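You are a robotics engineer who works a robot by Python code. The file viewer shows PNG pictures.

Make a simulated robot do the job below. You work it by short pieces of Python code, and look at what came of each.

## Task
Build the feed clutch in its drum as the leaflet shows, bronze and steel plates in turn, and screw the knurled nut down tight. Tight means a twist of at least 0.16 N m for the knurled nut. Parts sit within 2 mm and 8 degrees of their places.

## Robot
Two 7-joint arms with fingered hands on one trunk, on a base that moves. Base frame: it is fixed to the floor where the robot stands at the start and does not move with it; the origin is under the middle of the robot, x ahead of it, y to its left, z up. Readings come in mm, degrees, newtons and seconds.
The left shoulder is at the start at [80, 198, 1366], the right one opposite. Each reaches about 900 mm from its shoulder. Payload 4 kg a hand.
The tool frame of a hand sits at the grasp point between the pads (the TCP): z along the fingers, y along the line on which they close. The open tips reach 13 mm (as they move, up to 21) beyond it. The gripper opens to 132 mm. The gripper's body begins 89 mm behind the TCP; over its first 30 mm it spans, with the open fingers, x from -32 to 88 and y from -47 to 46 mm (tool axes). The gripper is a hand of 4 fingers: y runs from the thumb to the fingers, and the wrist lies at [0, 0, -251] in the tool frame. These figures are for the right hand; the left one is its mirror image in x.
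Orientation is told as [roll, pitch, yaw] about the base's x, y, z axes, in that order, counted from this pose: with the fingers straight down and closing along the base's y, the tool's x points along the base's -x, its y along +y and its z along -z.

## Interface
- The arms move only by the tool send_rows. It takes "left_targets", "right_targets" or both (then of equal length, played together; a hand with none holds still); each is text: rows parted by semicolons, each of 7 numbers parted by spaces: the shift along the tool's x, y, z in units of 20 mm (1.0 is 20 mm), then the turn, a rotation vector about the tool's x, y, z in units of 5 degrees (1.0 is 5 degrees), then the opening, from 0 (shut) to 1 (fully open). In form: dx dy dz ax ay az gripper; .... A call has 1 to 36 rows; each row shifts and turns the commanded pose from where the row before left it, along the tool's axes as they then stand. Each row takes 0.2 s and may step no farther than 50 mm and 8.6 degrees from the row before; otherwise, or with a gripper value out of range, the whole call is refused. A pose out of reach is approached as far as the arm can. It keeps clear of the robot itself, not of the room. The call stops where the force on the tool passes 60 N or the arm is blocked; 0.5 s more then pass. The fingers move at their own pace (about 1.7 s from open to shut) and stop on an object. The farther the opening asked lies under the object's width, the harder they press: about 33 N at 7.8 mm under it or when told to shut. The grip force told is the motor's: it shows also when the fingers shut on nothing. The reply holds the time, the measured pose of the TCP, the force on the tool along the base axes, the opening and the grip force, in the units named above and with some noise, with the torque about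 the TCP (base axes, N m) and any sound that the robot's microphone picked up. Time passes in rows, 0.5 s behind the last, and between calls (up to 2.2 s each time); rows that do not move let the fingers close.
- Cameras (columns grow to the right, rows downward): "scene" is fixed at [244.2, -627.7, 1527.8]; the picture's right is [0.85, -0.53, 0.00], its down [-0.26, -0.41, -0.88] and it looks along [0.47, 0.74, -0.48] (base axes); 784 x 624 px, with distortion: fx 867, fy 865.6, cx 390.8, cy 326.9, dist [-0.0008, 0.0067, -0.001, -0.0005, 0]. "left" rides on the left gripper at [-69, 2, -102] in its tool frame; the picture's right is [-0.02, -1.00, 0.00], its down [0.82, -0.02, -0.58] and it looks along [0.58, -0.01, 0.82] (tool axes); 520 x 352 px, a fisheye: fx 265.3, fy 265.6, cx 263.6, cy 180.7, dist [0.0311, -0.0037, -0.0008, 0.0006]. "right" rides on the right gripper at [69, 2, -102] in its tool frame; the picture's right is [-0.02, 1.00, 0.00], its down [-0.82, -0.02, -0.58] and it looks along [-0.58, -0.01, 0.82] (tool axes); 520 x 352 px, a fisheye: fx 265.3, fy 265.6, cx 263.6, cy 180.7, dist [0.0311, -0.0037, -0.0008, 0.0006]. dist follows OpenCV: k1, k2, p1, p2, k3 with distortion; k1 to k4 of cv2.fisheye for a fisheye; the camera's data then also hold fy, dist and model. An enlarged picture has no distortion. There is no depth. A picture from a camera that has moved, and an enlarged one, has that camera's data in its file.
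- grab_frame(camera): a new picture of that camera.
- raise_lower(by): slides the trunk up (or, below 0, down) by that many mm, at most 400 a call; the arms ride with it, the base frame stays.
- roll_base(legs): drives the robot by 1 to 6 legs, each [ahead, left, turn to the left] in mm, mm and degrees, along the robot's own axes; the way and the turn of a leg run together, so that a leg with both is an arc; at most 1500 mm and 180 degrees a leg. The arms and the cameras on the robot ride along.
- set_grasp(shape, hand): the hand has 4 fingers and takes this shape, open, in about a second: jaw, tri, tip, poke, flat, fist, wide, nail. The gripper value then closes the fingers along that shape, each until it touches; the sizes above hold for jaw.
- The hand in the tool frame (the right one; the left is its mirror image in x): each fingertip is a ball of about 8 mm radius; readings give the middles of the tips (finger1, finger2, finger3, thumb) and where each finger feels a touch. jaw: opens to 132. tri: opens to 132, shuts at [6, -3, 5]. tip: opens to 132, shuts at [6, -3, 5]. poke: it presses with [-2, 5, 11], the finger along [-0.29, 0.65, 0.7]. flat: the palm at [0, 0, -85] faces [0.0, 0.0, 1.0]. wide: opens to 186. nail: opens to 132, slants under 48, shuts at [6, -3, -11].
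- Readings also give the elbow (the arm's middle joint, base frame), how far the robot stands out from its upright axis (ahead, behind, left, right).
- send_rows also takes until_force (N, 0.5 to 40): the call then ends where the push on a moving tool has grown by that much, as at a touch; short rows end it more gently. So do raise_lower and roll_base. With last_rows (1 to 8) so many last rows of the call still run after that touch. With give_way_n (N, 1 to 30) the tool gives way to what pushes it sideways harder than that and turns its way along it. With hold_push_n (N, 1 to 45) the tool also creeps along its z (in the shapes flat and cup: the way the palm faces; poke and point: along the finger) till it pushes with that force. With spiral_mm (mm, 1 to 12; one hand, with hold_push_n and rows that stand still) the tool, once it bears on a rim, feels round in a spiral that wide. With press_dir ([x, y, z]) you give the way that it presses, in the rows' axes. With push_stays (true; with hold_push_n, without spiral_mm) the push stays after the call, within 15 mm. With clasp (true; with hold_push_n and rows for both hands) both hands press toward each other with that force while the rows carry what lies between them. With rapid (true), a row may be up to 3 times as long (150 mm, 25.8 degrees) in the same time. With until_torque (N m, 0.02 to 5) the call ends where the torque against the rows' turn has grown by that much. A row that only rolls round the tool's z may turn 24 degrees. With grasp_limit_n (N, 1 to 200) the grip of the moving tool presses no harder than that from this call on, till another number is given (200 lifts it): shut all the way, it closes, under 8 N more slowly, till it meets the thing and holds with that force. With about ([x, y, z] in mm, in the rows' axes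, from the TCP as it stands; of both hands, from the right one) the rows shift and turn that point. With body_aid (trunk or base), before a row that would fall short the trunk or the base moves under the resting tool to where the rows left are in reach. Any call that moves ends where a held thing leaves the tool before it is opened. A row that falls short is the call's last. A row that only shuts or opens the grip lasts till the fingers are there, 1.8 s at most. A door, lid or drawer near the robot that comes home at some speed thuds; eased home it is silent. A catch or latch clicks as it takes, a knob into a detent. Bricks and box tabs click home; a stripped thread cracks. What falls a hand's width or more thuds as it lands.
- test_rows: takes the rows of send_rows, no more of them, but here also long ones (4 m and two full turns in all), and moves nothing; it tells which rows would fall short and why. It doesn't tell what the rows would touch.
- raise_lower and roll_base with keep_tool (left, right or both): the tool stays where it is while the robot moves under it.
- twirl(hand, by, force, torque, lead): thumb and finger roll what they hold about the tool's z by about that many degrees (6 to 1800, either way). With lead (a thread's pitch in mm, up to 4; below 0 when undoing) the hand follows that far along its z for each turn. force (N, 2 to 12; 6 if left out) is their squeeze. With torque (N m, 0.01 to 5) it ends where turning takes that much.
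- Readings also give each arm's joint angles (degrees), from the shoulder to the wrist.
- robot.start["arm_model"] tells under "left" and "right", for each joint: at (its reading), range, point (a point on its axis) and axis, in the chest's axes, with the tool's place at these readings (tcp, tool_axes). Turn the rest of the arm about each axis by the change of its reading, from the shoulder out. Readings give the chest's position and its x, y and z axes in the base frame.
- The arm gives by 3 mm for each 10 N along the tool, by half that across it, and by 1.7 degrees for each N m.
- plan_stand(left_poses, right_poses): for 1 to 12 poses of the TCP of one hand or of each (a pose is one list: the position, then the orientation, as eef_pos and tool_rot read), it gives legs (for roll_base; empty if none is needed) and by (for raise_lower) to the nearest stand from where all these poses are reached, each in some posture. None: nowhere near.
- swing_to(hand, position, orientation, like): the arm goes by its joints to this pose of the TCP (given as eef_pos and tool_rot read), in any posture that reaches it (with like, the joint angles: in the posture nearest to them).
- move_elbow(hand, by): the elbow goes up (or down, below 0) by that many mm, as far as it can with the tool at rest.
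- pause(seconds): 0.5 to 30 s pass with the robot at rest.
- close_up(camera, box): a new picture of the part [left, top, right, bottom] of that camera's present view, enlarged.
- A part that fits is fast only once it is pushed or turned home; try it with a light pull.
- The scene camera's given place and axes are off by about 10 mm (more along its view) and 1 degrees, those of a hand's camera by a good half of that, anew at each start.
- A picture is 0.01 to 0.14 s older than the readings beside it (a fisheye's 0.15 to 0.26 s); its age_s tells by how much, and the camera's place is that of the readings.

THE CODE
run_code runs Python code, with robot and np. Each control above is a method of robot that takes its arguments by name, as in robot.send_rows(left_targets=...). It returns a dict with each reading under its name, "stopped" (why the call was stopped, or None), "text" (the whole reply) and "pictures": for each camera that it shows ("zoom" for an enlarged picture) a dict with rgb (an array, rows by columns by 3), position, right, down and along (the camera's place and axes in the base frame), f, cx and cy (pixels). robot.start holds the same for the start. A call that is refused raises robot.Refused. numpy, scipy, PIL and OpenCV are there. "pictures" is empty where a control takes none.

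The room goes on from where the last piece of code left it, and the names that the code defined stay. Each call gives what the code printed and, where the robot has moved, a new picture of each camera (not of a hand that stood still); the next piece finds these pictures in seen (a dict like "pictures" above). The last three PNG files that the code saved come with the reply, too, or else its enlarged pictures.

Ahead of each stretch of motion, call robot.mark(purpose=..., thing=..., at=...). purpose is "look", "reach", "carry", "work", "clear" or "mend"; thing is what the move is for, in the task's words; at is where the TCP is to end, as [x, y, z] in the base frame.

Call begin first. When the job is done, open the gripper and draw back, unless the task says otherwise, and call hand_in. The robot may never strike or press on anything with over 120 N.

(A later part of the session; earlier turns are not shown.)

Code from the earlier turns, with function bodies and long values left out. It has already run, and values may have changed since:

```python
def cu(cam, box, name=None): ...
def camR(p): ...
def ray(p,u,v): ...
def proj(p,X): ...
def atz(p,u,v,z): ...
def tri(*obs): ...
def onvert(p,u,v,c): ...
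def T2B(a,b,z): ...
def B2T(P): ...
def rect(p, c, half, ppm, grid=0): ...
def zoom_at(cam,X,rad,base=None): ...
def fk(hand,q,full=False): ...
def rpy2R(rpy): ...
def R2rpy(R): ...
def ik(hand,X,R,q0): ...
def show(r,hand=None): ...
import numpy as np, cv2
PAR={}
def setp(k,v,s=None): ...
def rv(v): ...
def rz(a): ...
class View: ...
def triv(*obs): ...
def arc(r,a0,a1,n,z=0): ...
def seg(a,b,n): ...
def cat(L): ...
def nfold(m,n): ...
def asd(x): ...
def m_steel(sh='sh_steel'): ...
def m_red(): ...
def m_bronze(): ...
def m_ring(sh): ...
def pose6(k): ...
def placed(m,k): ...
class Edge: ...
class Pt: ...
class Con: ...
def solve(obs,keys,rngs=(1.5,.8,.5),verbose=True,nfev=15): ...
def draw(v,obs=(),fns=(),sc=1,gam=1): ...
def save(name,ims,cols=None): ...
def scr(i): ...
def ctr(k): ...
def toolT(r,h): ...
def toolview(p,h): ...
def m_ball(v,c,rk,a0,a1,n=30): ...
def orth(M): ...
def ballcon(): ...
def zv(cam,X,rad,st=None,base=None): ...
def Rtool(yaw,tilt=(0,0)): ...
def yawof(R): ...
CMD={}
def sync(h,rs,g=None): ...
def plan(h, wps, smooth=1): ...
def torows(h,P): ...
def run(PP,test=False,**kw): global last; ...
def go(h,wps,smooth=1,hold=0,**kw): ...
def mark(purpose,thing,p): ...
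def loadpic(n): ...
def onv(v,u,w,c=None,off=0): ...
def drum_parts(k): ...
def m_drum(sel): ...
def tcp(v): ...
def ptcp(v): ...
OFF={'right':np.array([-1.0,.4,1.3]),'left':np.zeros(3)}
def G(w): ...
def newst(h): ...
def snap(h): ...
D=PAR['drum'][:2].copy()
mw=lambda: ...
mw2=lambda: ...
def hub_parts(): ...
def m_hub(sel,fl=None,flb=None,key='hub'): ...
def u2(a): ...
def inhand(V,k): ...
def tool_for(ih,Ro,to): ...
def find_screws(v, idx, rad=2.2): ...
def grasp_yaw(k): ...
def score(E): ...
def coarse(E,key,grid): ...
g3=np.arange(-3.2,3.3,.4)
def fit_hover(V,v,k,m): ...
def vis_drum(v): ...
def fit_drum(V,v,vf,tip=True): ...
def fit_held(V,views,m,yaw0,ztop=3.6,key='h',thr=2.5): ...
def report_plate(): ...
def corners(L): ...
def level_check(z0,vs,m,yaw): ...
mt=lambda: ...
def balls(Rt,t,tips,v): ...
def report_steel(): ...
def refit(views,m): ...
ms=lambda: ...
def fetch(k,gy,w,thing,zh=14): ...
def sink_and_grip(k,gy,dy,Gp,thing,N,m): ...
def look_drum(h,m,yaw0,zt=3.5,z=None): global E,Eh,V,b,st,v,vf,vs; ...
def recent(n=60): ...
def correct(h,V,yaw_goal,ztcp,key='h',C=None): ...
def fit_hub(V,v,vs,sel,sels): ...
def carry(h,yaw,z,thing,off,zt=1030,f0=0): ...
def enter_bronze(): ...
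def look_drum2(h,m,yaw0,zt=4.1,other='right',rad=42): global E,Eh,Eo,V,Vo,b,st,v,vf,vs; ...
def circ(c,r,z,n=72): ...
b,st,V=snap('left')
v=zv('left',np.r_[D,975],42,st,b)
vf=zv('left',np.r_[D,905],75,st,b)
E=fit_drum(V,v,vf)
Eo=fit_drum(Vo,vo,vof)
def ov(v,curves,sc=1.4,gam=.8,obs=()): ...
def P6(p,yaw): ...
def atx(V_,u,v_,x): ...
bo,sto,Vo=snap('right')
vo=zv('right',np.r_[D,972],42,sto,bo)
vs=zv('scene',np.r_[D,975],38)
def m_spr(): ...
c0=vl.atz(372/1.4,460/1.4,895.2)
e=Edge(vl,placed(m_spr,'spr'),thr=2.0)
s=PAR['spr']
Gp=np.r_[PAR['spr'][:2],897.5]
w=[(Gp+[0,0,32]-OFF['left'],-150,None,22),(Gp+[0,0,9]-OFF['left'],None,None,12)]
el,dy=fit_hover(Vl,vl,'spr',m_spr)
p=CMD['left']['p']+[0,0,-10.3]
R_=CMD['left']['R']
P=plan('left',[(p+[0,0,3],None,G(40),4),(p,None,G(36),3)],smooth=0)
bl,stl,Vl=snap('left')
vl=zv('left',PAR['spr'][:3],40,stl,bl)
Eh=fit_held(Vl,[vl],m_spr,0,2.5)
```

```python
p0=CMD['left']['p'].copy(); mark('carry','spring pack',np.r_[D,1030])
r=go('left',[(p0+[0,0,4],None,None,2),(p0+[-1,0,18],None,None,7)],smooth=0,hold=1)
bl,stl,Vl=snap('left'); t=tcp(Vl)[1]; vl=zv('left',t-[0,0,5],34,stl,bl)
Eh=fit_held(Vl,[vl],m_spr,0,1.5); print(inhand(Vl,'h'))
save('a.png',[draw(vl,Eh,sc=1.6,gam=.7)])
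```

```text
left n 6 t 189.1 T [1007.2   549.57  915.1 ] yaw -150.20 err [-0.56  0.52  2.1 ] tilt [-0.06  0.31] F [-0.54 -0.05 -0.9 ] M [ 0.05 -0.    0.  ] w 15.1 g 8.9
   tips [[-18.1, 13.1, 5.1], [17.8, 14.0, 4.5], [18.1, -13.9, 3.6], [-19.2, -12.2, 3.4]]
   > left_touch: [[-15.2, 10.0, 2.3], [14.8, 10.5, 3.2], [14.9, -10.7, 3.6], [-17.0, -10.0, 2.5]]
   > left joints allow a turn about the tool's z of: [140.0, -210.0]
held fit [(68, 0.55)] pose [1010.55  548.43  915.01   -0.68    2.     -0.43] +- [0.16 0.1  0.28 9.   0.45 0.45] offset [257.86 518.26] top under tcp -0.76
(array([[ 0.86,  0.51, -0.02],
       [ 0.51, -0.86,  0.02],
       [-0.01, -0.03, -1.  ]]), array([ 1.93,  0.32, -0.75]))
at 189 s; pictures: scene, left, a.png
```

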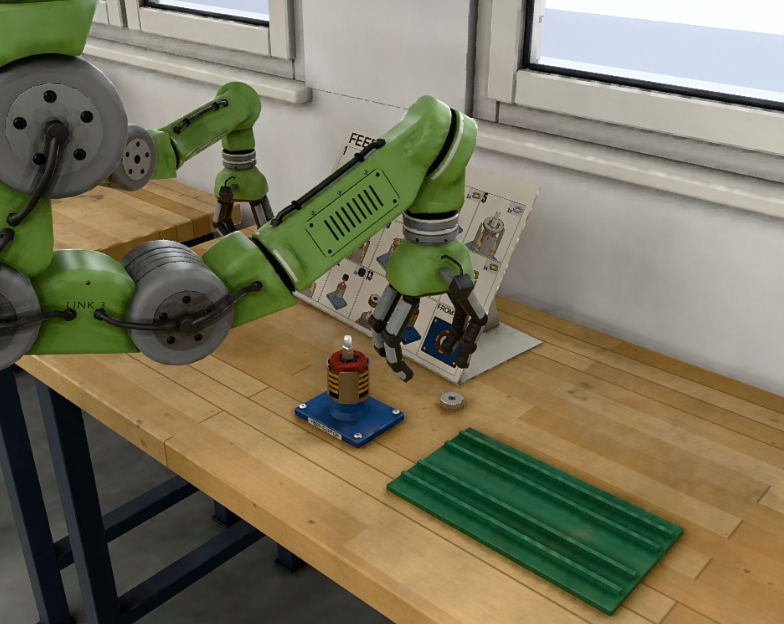

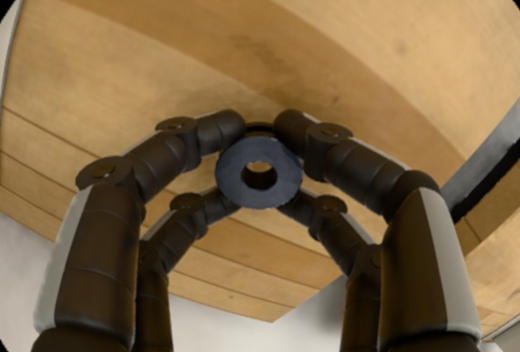

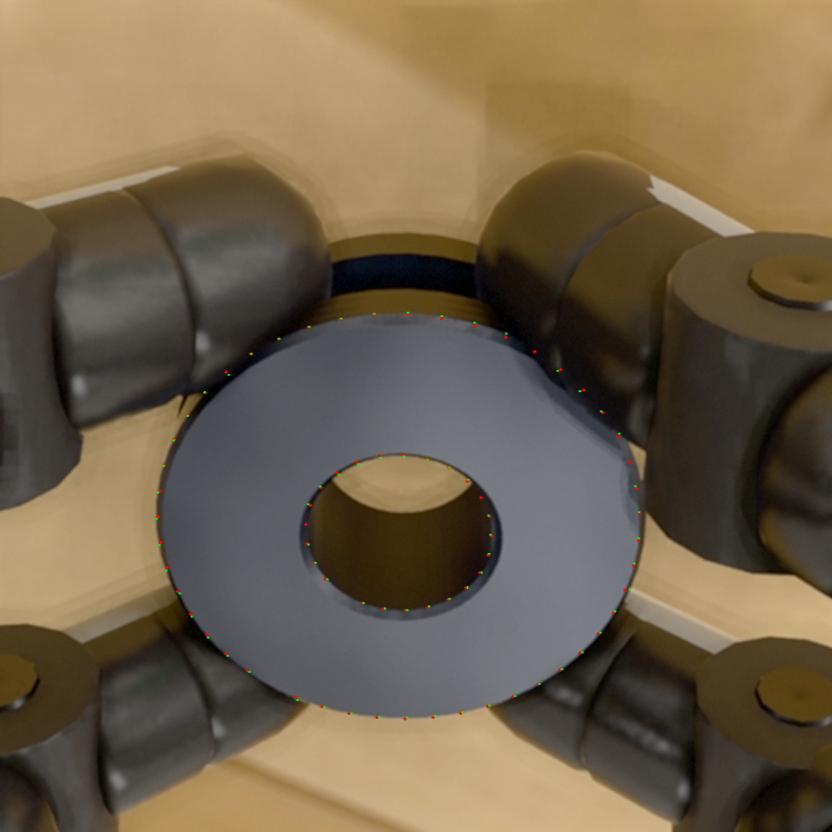

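```python
h='left'; p0=CMD[h]['p'].copy(); ih=inhand(Vl,'h'); yaw=-228
o=Rtool(yaw)@ih[1]; off=np.array([-2.0,-1.0,0])+o*[1,1,0]; print(o)
w=[(p0+[-22,-6,35],-153,None,24),([905,490,1000],-172,None,42),([845,370,1030],-192,None,46),([770,90,1036],-224,None,46),(np.r_[D+[2,8],1034]-off,yaw,None,26),(np.r_[D,1027]-off,yaw,None,10)]
go(h,w+[(np.r_[D,988]-off,yaw,None,20)],test=True)
```

```text
[ 1.05 -1.65  0.75]
22 rows: every row is in reach
left fingertips at the last pose, as now bent (base frame): [[691.0, 238.0, 980.0], [720.0, 217.0, 981.0], [735.0, 241.0, 981.0], [704.0, 260.0, 982.0]]
at 189 s; pictures: scene
```

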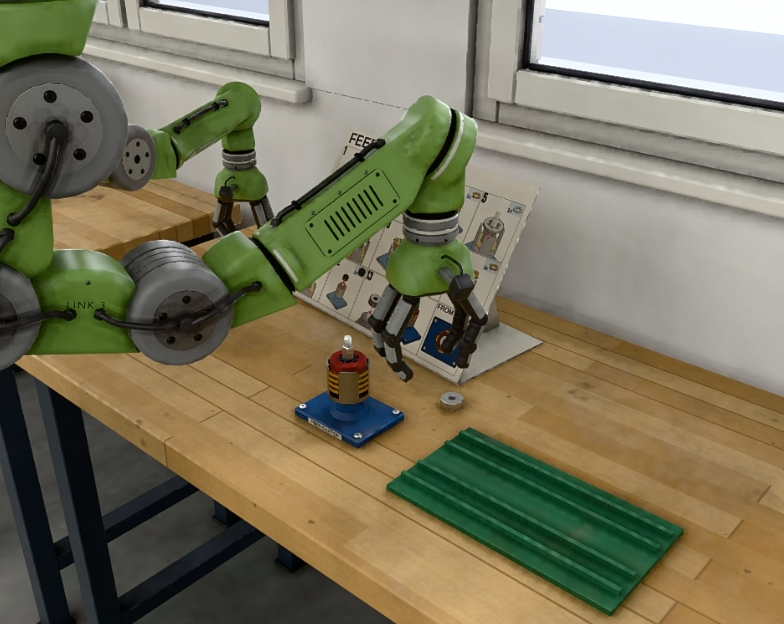

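```python
mark('carry','spring pack',np.r_[D,1027]); r=go(h,w,hold=2)
def look_spr():
    global b,st,V,v,vf,vs,vo,E,Eh,Vo,Eo
    b,st,V=snap('left'); z=CMD['left']['p'][2]
    v=zv('left',np.r_[D,min(z,985)],42+max(0,z-990)*.5,st,b); vf=zv('left',np.r_[D,905],75,st,b)
    E=fit_drum(V,v,vf,tip=z<1003); t=tcp(V)[1]; vh=zv('left',t,30,st,b); Eh=fit_held(V,[vh],m_spr,0,-.7)
    bo,sto,Vo=snap('right'); vo=zv('right',np.r_[D,z-15],40,sto,bo); vs=zv('scene',np.r_[D,z-15],38)
    Ro,to=pose6('h'); cs=[(circ([0,0],19,dz)@Ro.T+to,c) for dz,c in ((0,'lime'),(-4,'cyan'),(-14.8,'yellow'))]+[(circ(D,3.98,1004.4,16),'red')]
    save('a.png',[draw(v,E,sc=1.4),draw(vh,Eh,sc=1.4,gam=.7)]); save('b.png',[ov(vo,cs),ov(vs,cs,sc=1.0)])
look_spr()
```

```text
left n 22 t 194.3 T [ 751.57   32.5  1023.9 ] yaw 131.70 err [-2.07 -0.33 -3.1 ] tilt [0.24 0.48] F [-0.41  0.74 -1.7 ] M [-0.04  0.02  0.  ] w 14.7 g 8.6
   tips [[-16.8, 11.7, 4.0], [18.2, 14.2, 4.5], [18.1, -13.9, 3.6], [-19.2, -12.2, 3.4]]
   > left_mean force: [-0.1, 0.19, -1.05]
   > left_touch: [[-14.6, 10.6, 4.1], [16.5, 11.3, 3.9], [15.3, -10.7, 3.3], [-16.2, -10.0, 2.4]]
   > right_mean force: [-0.15, 0.01, 0.14]
   > left joints allow a turn about the tool's z of: [160.0, -210.0]
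drum fit [(42, 0.39), (33, 0.43)]
tcp [ 749.44   31.87 1023.7 ] yaw 131.72 tilt [0.25 0.31] err [-4.21 -0.95 -3.3 ]
held fit [(68, 0.42)] pose [ 750.24   30.78 1025.64    0.      0.39   -0.62] +- [0.1  0.12 0.23 9.   0.37 0.38] offset [-2.46  0.6 ] top under tcp -1.94
at 194 s; pictures: scene, left, a.png, b.png
```

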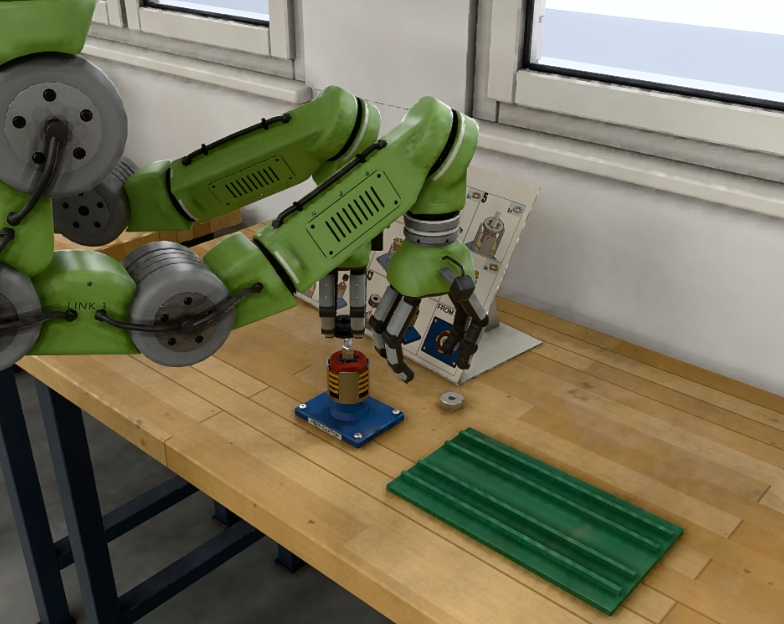

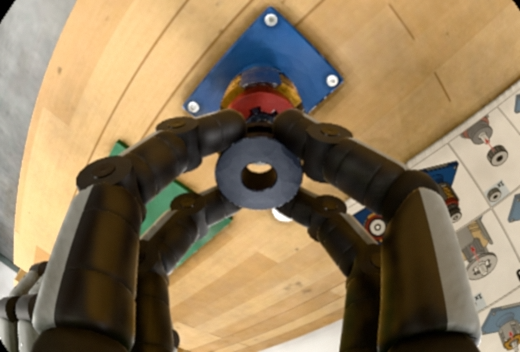

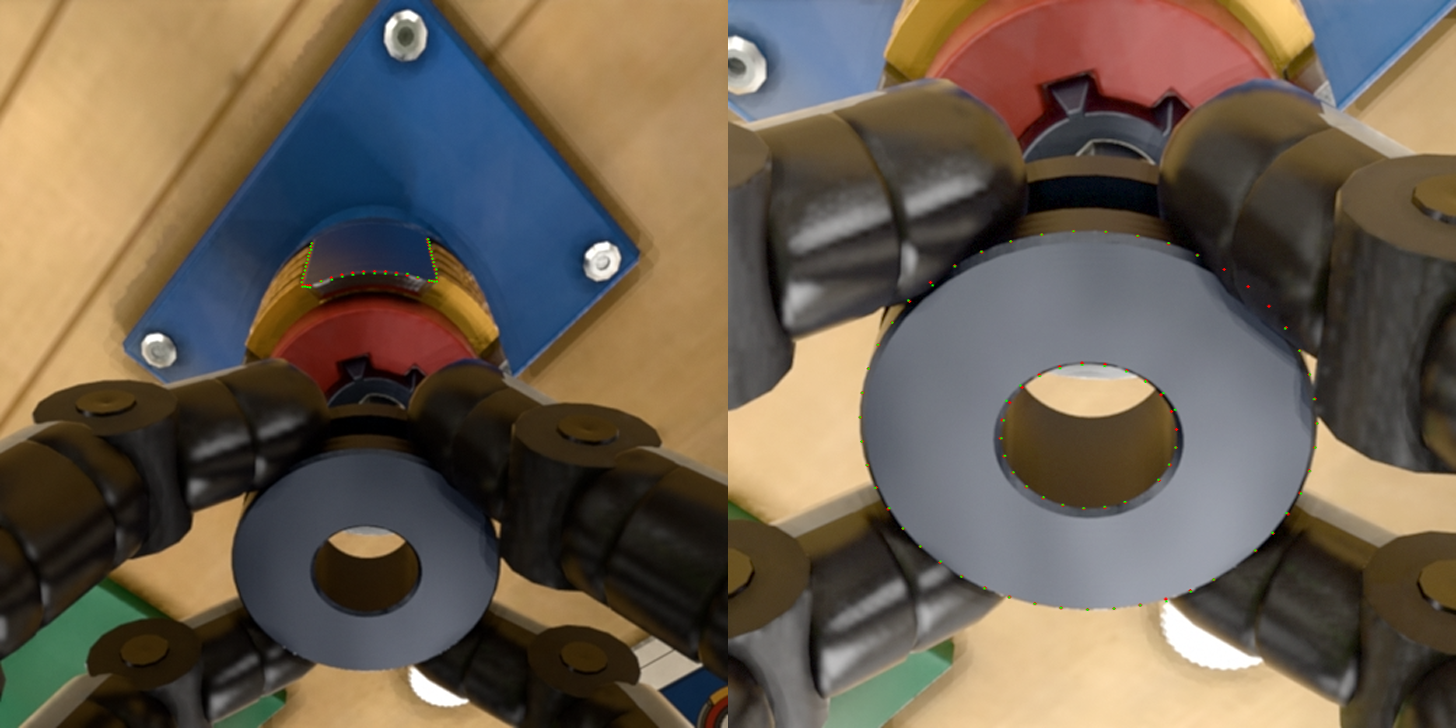

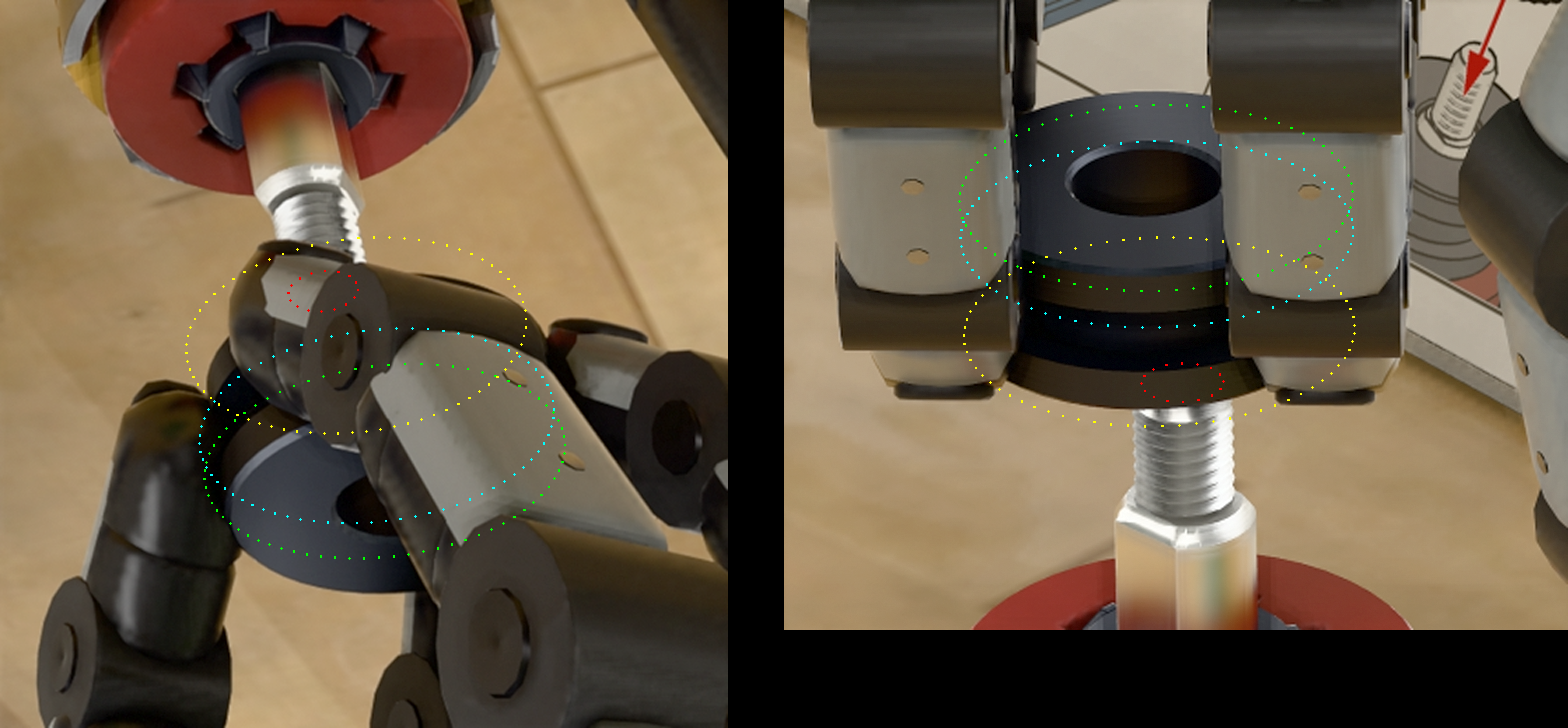

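```python
p0=CMD['left']['p'].copy(); d=np.r_[D-[749.55,31.6],0]
mark('carry','spring pack',np.r_[D,1005])
r=go('left',[(p0+d+[0,0,-4],None,None,3),(p0+d+[0,0,-15],None,None,4),(p0+d+[0,0,-18],None,None,3)],smooth=0,until_force=3,hold=2); 
PAR['sh_spr'][:]=[18.68,7.25]
def look_spr():
    global b,st,V,v,vf,vs,vo,E,Eh,Vo,Eo
    b,st,V=snap('left'); z=CMD['left']['p'][2]
    v=zv('left',np.r_[D,min(z,985)],42+max(0,z-990)*.5,st,b); vf=zv('left',np.r_[D,905],75,st,b)
    E=fit_drum(V,v,vf,tip=z<1003); t=tcp(V)[1]; vh=zv('left',t,30,st,b); Eh=fit_held(V,[vh],m_spr,0,-3.5)
    bo,sto,Vo=snap('right'); vo=zv('right',np.r_[D,z-22],44,sto,bo); vof=zv('right',np.r_[D,905],75,sto,bo); vs=zv('scene',np.r_[D,z-12],38)
    Eo=[Edge(vo,m_drum(vis_drum(vo)),thr=2.5),Edge(vo,lambda:cat([(circ(D,23.3,972.7,60),np.roll(circ([0,0],1,0,60),-15,0))]),thr=2.5)][:1]
    coarse(Eo,sto,{0:g3,1:g3}); solve(Eo,[sto],rngs=(.8,.5,.35),verbose=False)
    Ro,to=pose6('h'); cs=[(circ([0,0],19,dz)@Ro.T+to,c) for dz,c in ((0,'lime'),(-4,'cyan'),(-14.8,'yellow'))]+[(circ(D,3.98,1004.4,16),'red')]
    save('a.png',[draw(v,E,sc=1.4),ov(vh,cs[-1:],obs=Eh,gam=.7)]); save('b.png',[ov(vo,cs,obs=Eo),ov(vs,cs,sc=1.0)])
look_spr()
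```

```text
left n 8 t 196.1 T [ 754.47   31.35 1005.6 ] yaw 131.70 err [-2.33 -0.04 -3.4 ] tilt [0.17 0.56] F [ 0.36 -0.93 -1.1 ] M [-0.05 -0.05  0.  ] w 14.7 g 9.5
   tips [[-16.8, 11.7, 4.0], [18.2, 14.2, 4.5], [18.1, -13.9, 3.6], [-19.2, -12.2, 3.4]]
   > left_mean force: [0.42, -0.05, -0.72]
   > left_touch: [[-14.2, 9.7, 3.5], [15.5, 11.3, 4.4], [15.0, -11.5, 4.4], [-15.9, -9.4, 3.0]]
   > right_mean force: [0.27, -0.07, 0.03]
   > left joints allow a turn about the tool's z of: [150.0, -210.0]
drum fit [(42, 0.49), (33, 0.43)]
tcp [ 753.97   29.74 1004.23] yaw 131.78 tilt [0.18 0.49] err [-2.83 -1.65 -4.77]
held fit [(65, 0.32)] pose [ 754.06   29.42 1007.7     0.      0.52   -0.47] +- [0.1  0.11 0.23 9.   0.37 0.39] offset [ 1.36 -0.75] top under tcp -3.47
at 196 s; pictures: scene, left, a.png, b.png
```

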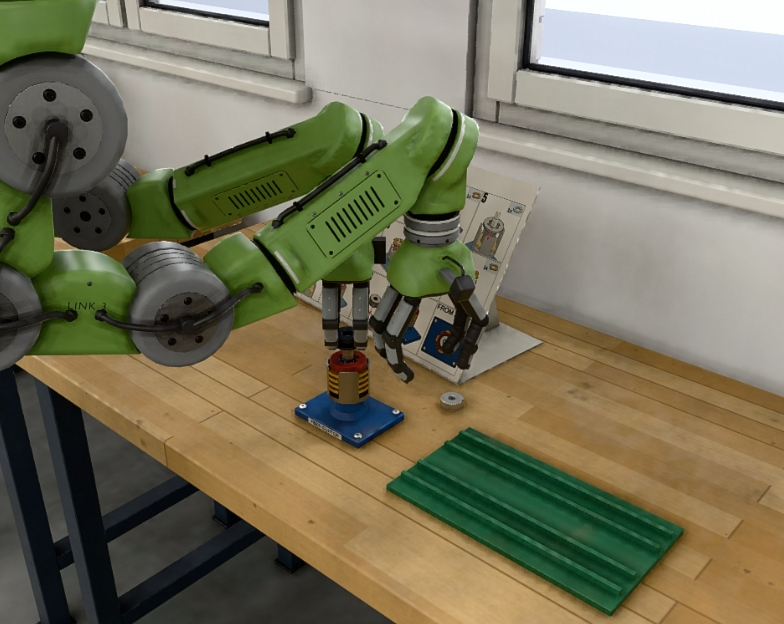

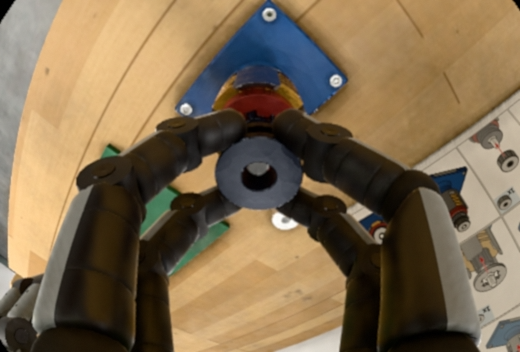

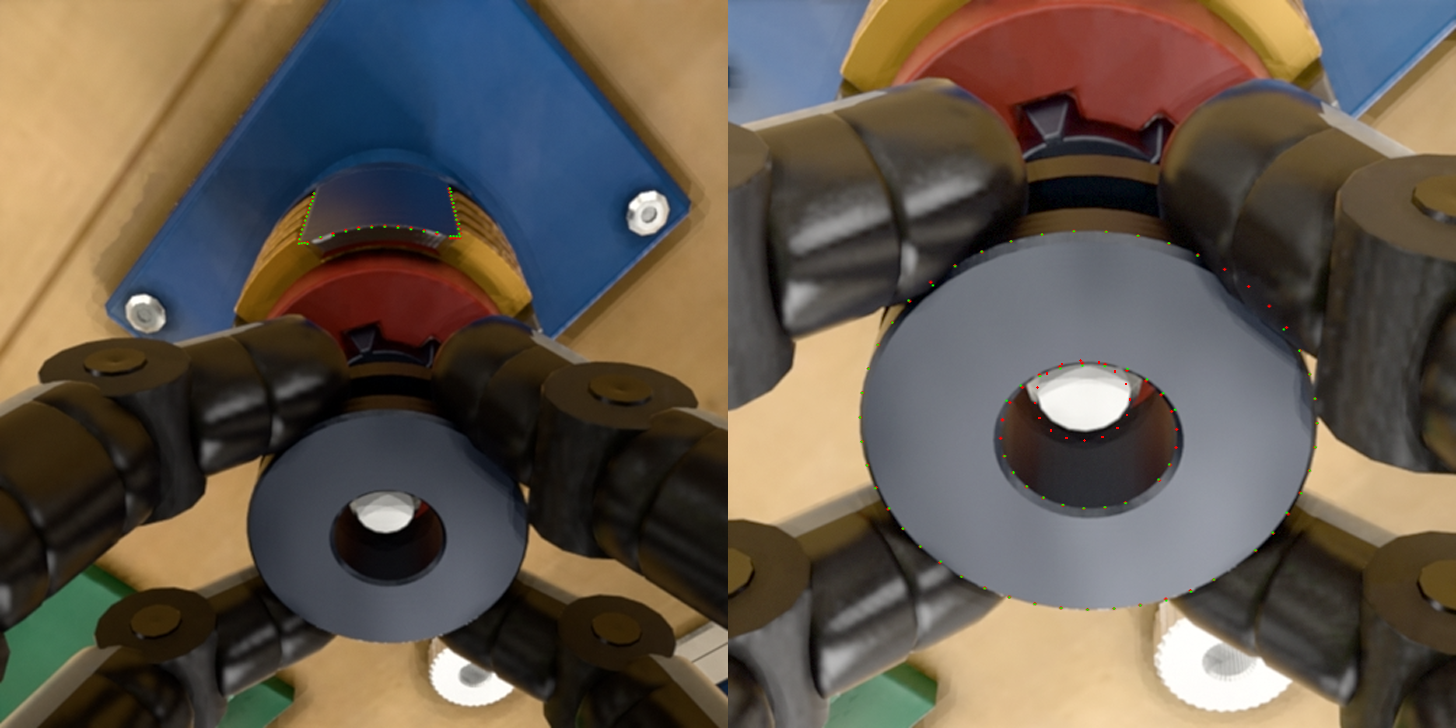

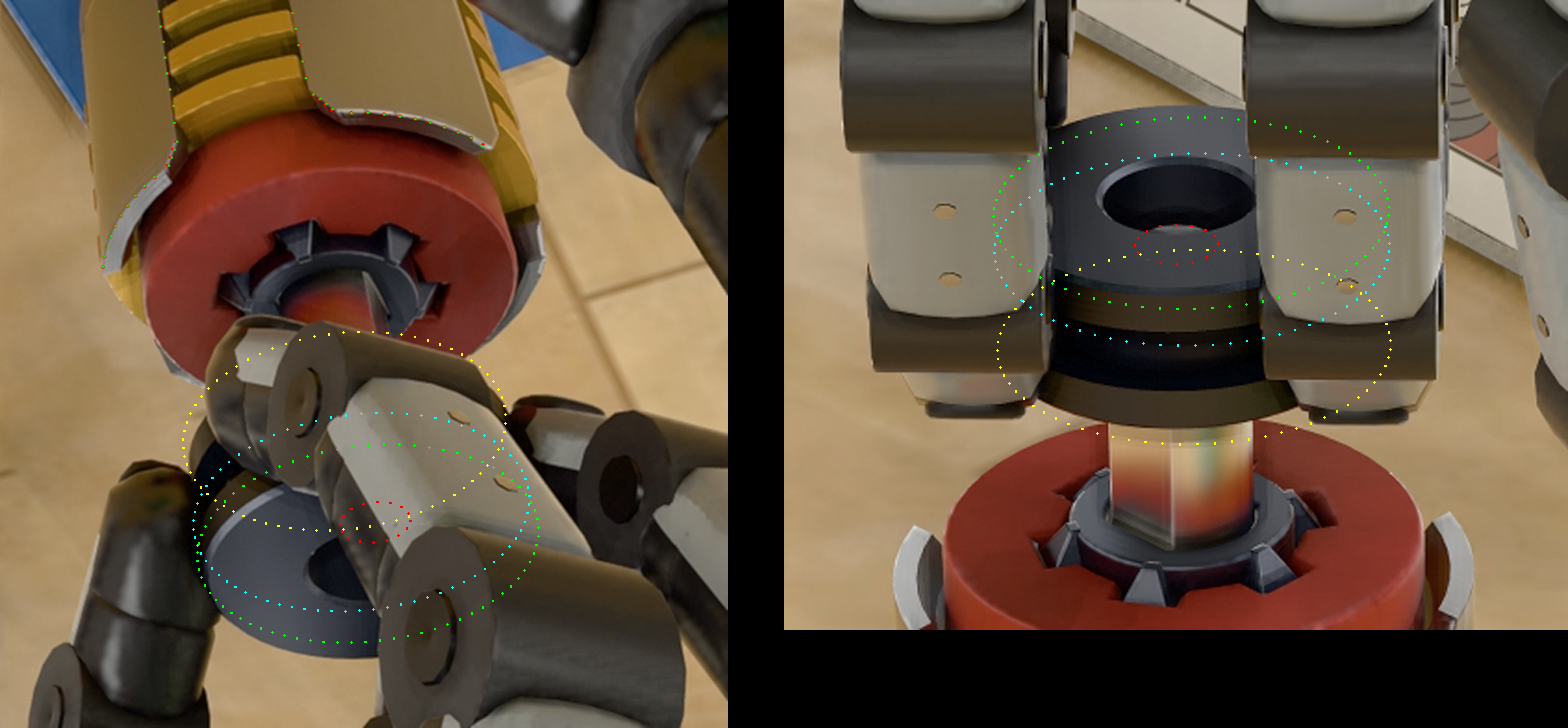

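```python
p0=CMD['left']['p'].copy()
mark('carry','spring pack',np.r_[D,985])
r=go('left',[(p0+[0,0,-2],None,None,2),(p0+[0,0,-7],None,None,1.25),(p0+[0,0,-17],None,None,2.5),(p0+[0,0,-21],None,None,1.4)],smooth=0,until_force=3,hold=1)
look_spr()
```

```text
left n 13 t 197.8 T [ 753.8    30.82 1001.9 ] yaw 131.70 err [-3.   -0.58 13.9 ] tilt [0.1  0.49] F [-2.03  0.17 -2.4 ] M [0.03 0.01 0.01] w 14.8 g 9.1
   tips [[-16.8, 11.7, 4.0], [18.2, 14.2, 4.5], [18.1, -13.9, 3.6], [-19.2, -12.2, 3.4]]
STOPPED: stopped in row 6 (left hand): the force on the tool changed by as much as was asked; the commanded pose now lies on the row's line, as far along as the tool got
   > left_touch: [[-14.4, 10.1, 4.4], [15.8, 11.5, 4.0], [15.3, -10.8, 3.7], [-15.8, -9.9, 2.3]]
   > left joints allow a turn about the tool's z of: [150.0, -210.0]
   > stopped in row 6 (left hand): the force on the tool changed by as much as was asked; the commanded pose now lies on the row's line, as far along as the tool got
drum fit [(41, 0.42), (42, 0.7), (14, 0.15)]
tcp [ 753.09   30.65 1000.96] yaw 131.69 tilt [0.17 0.41] err [-3.71 -0.75 12.96]
held fit [(70, 0.39)] pose [ 753.15   30.31 1004.41    0.01    0.26   -0.03] +- [0.1  0.11 0.22 9.   0.36 0.39] offset [0.45 0.14] top under tcp -3.45
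at 198 s; pictures: scene, left, a.png, b.png
```

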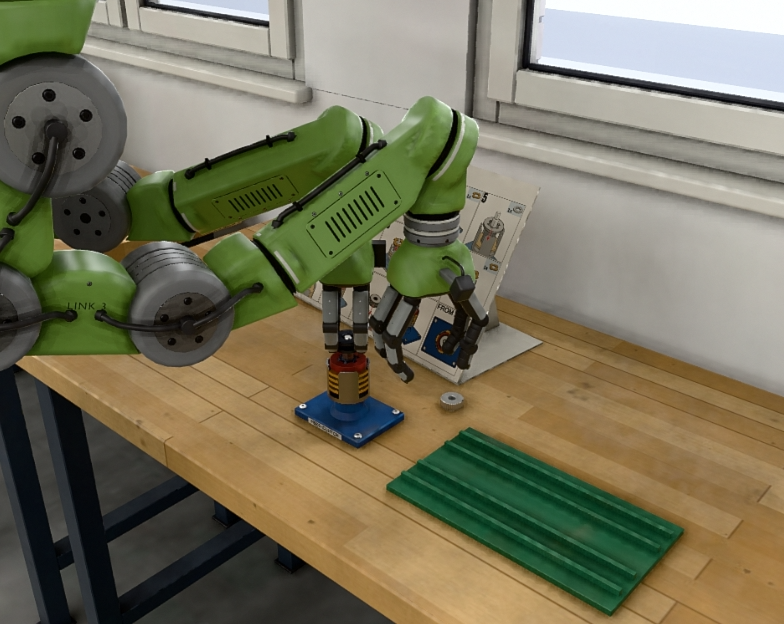

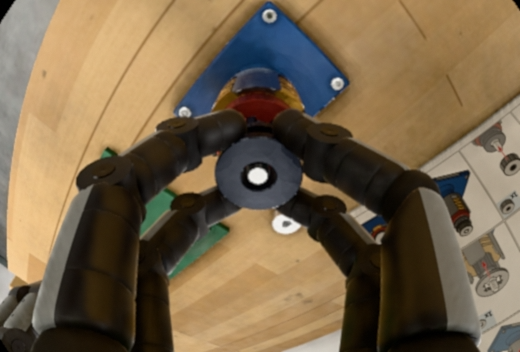

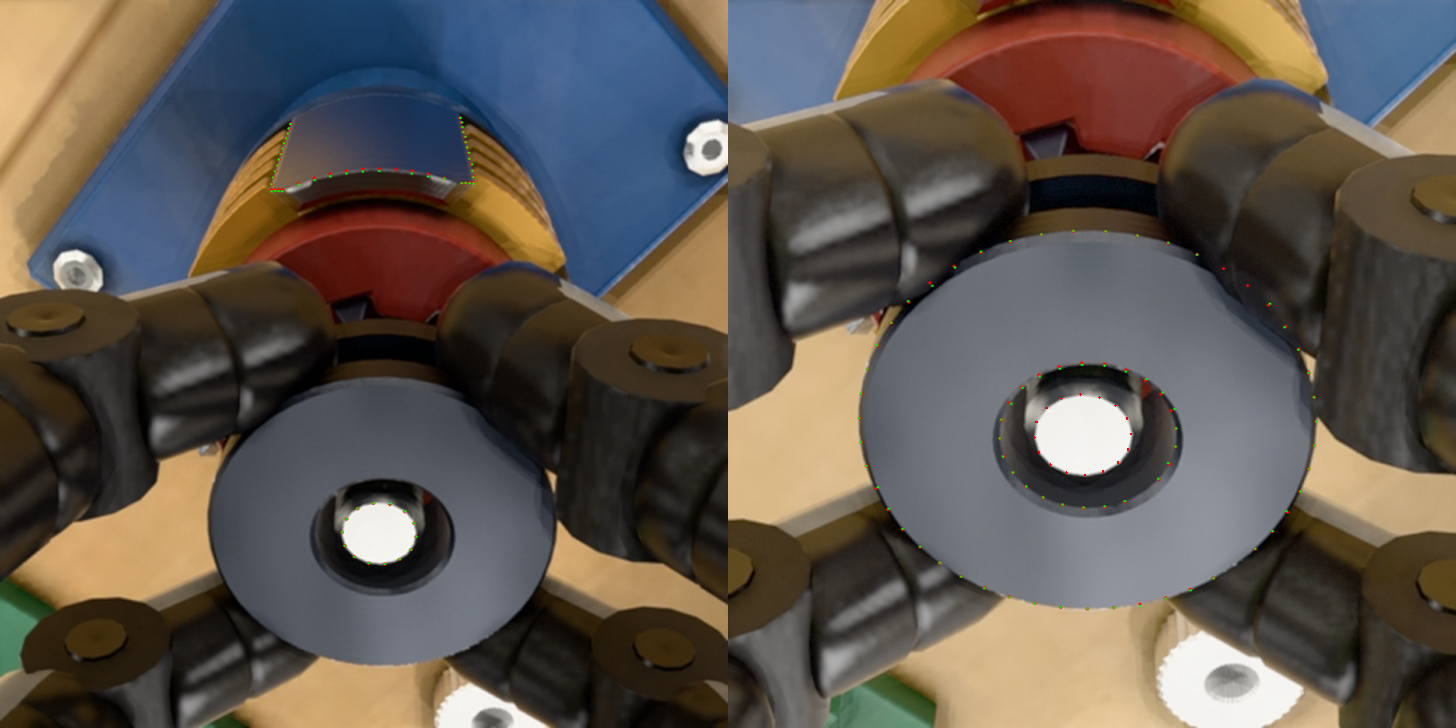

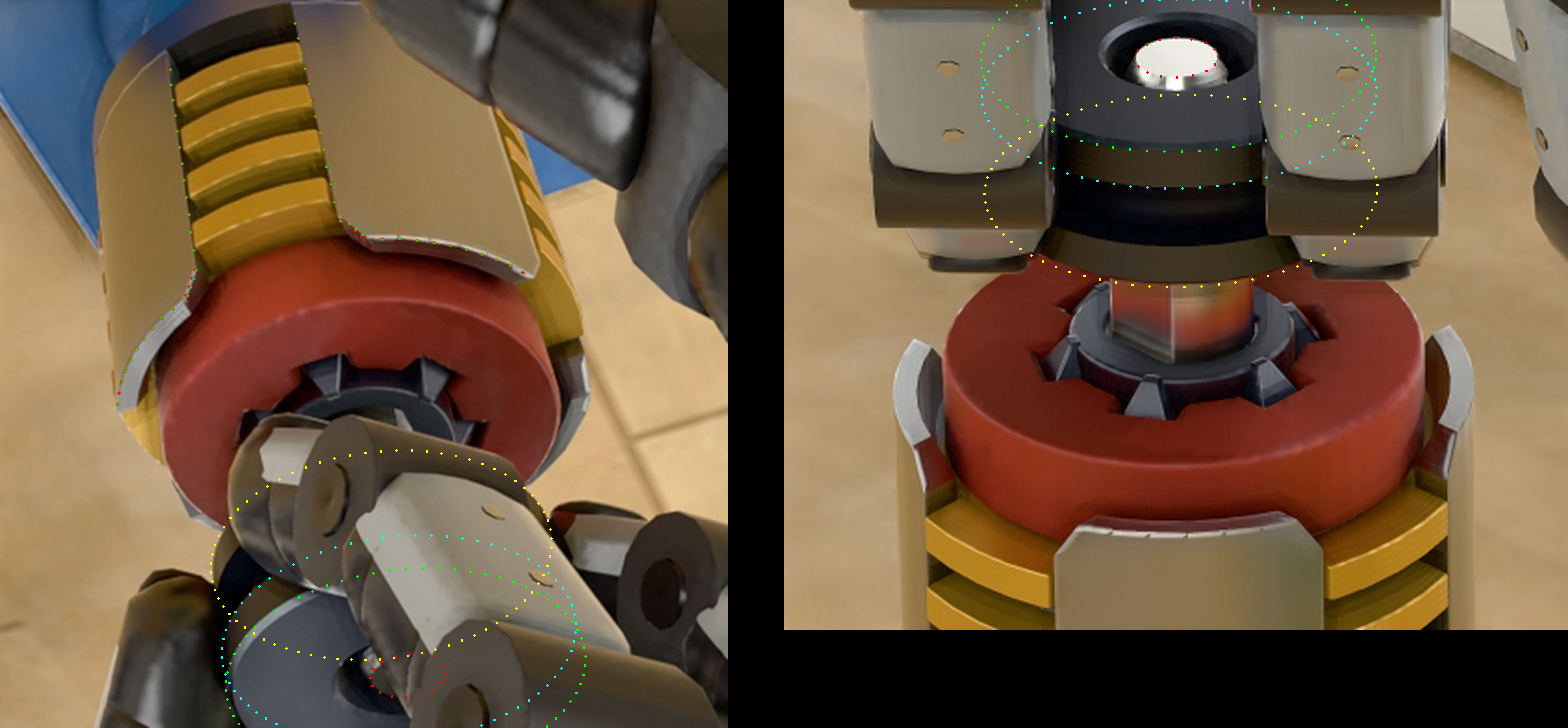

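```python
CMD['left']['p']=np.array([756.8-.6,31.4,1005.0]); p0=CMD['left']['p']+[-.45,0,0]
r=go('left',[(p0+[0,0,-3.6],None,None,1.2),(p0+[0,0,-12],None,None,2.2),(p0+[0,0,-16.5],None,None,1.2)],smooth=0,until_force=4,hold=1)
look_spr()
```

```text
left n 13 t 200.5 T [753.81  31.96 987.5 ] yaw 131.80 err [-1.94  0.56 -1.  ] tilt [0.16 0.42] F [ 0.38 -0.84  2.2 ] M [-0.02  0.04  0.02] w 14.1 g 8.8
   tips [[-16.8, 11.7, 4.0], [18.2, 14.2, 4.5], [18.1, -13.9, 3.6], [-19.2, -12.2, 3.4]]
   > left_touch: [[-14.5, 10.8, 4.5], [15.6, 11.1, 4.5], [14.5, -10.4, 3.3], [-16.2, -10.4, 2.8]]
   > left joints allow a turn about the tool's z of: [150.0, -220.0]
drum fit [(39, 0.45), (37, 0.71), (14, 0.12)]
tcp [752.84  30.68 986.42] yaw 131.70 tilt [0.24 0.38] err [-2.91 -0.72 -2.08]
held fit [(66, 0.43)] pose [752.93  30.51 990.24   0.04   0.2   -0.12] +- [0.11 0.13 0.25 9.   0.38 0.39] offset [0.24 0.34] top under tcp -3.82
at 201 s; pictures: scene, left, a.png, b.png
```

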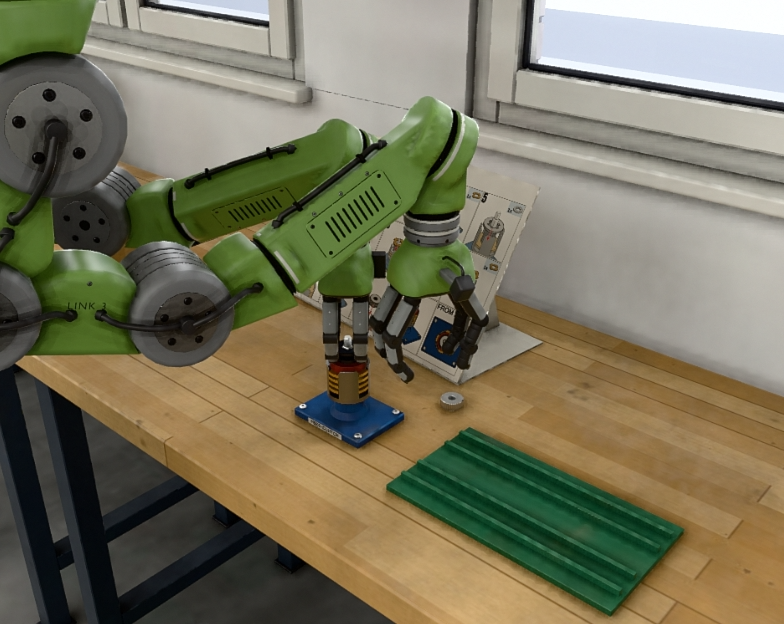

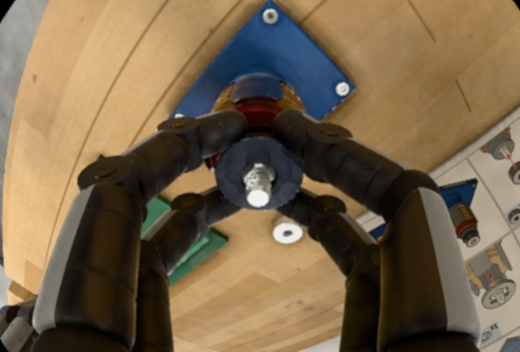

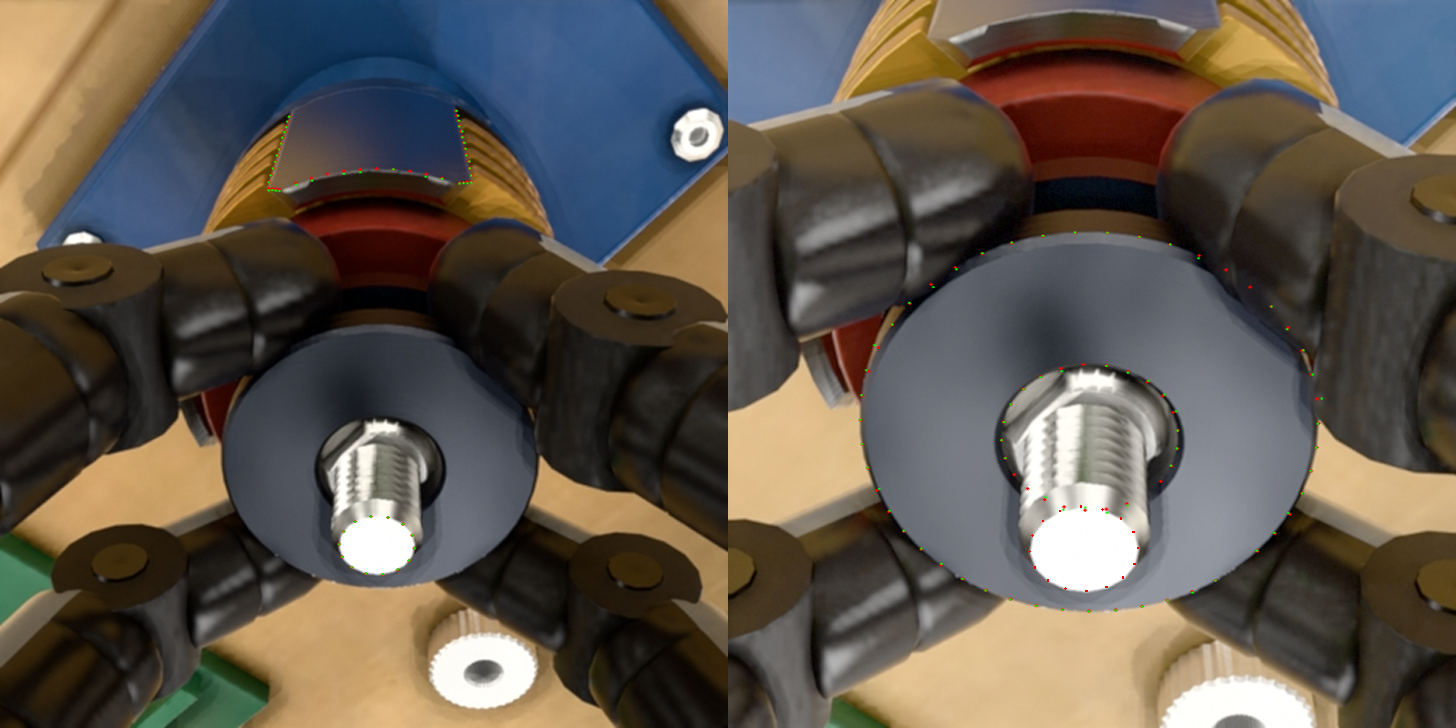

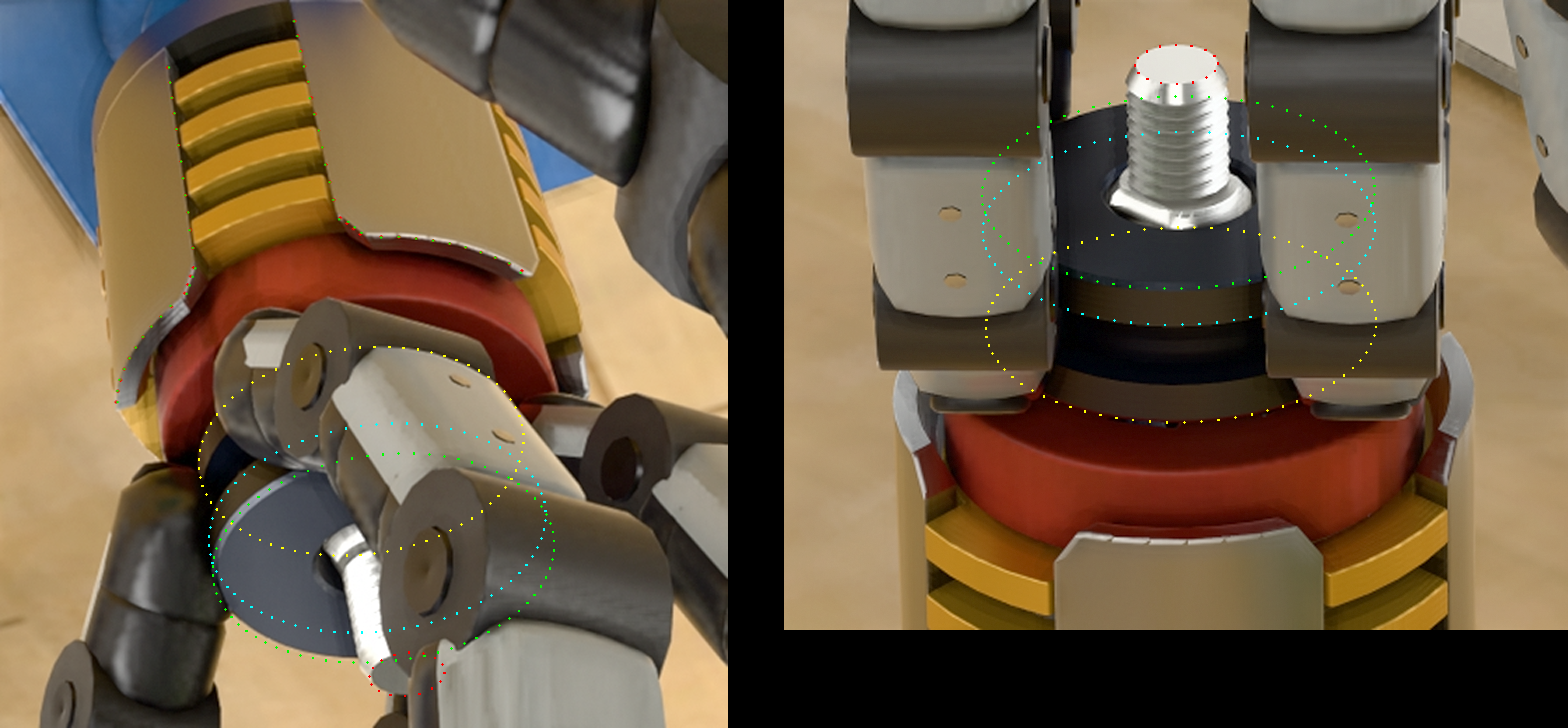

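```python
c=CMD['left']; mark('clear','spring pack',[725,225,1035])
r=run({'left':[(c['p']+[0,0,1.0],c['R'],G(40))]+[(c['p']+[0,0,1.0],c['R'],G(40))]*3})
print(r['left_fingertips'],r.get('left_touch'))
b,st,V=snap('left'); vs=zv('scene',np.r_[D,985],38); v=zv('left',np.r_[D,985],42,st,b)
save('a.png',[ov(v,[]),ov(vs,[(circ(D,19,989.6),'lime'),(circ(D,19,974.8),'yellow')],sc=1.0)])
```

```text
left n 4 t 201.9 T [753.55  31.41 984.9 ] yaw 131.80 err [-2.2   0.01 -4.6 ] tilt [0.17 0.56] F [ 0.36  0.52 -0.3 ] M [-0.01 -0.03  0.  ] w 42.8 g 0.1
   tips [[-17.7, 30.4, 4.9], [17.7, 30.8, 5.1], [17.9, -29.9, 5.6], [-18.5, -28.0, 6.1]]
   > left_mean force: [0.35, -0.36, 1.42]
   > right_mean force: [-0.07, -0.06, 0.1]
   > left joints allow a turn about the tool's z of: [150.0, -220.0]
[[-17.7, 30.4, 4.9], [17.7, 30.8, 5.1], [17.9, -29.9, 5.6], [-18.5, -28.0, 6.1]] None
at 202 s; pictures: scene, left, a.png
```

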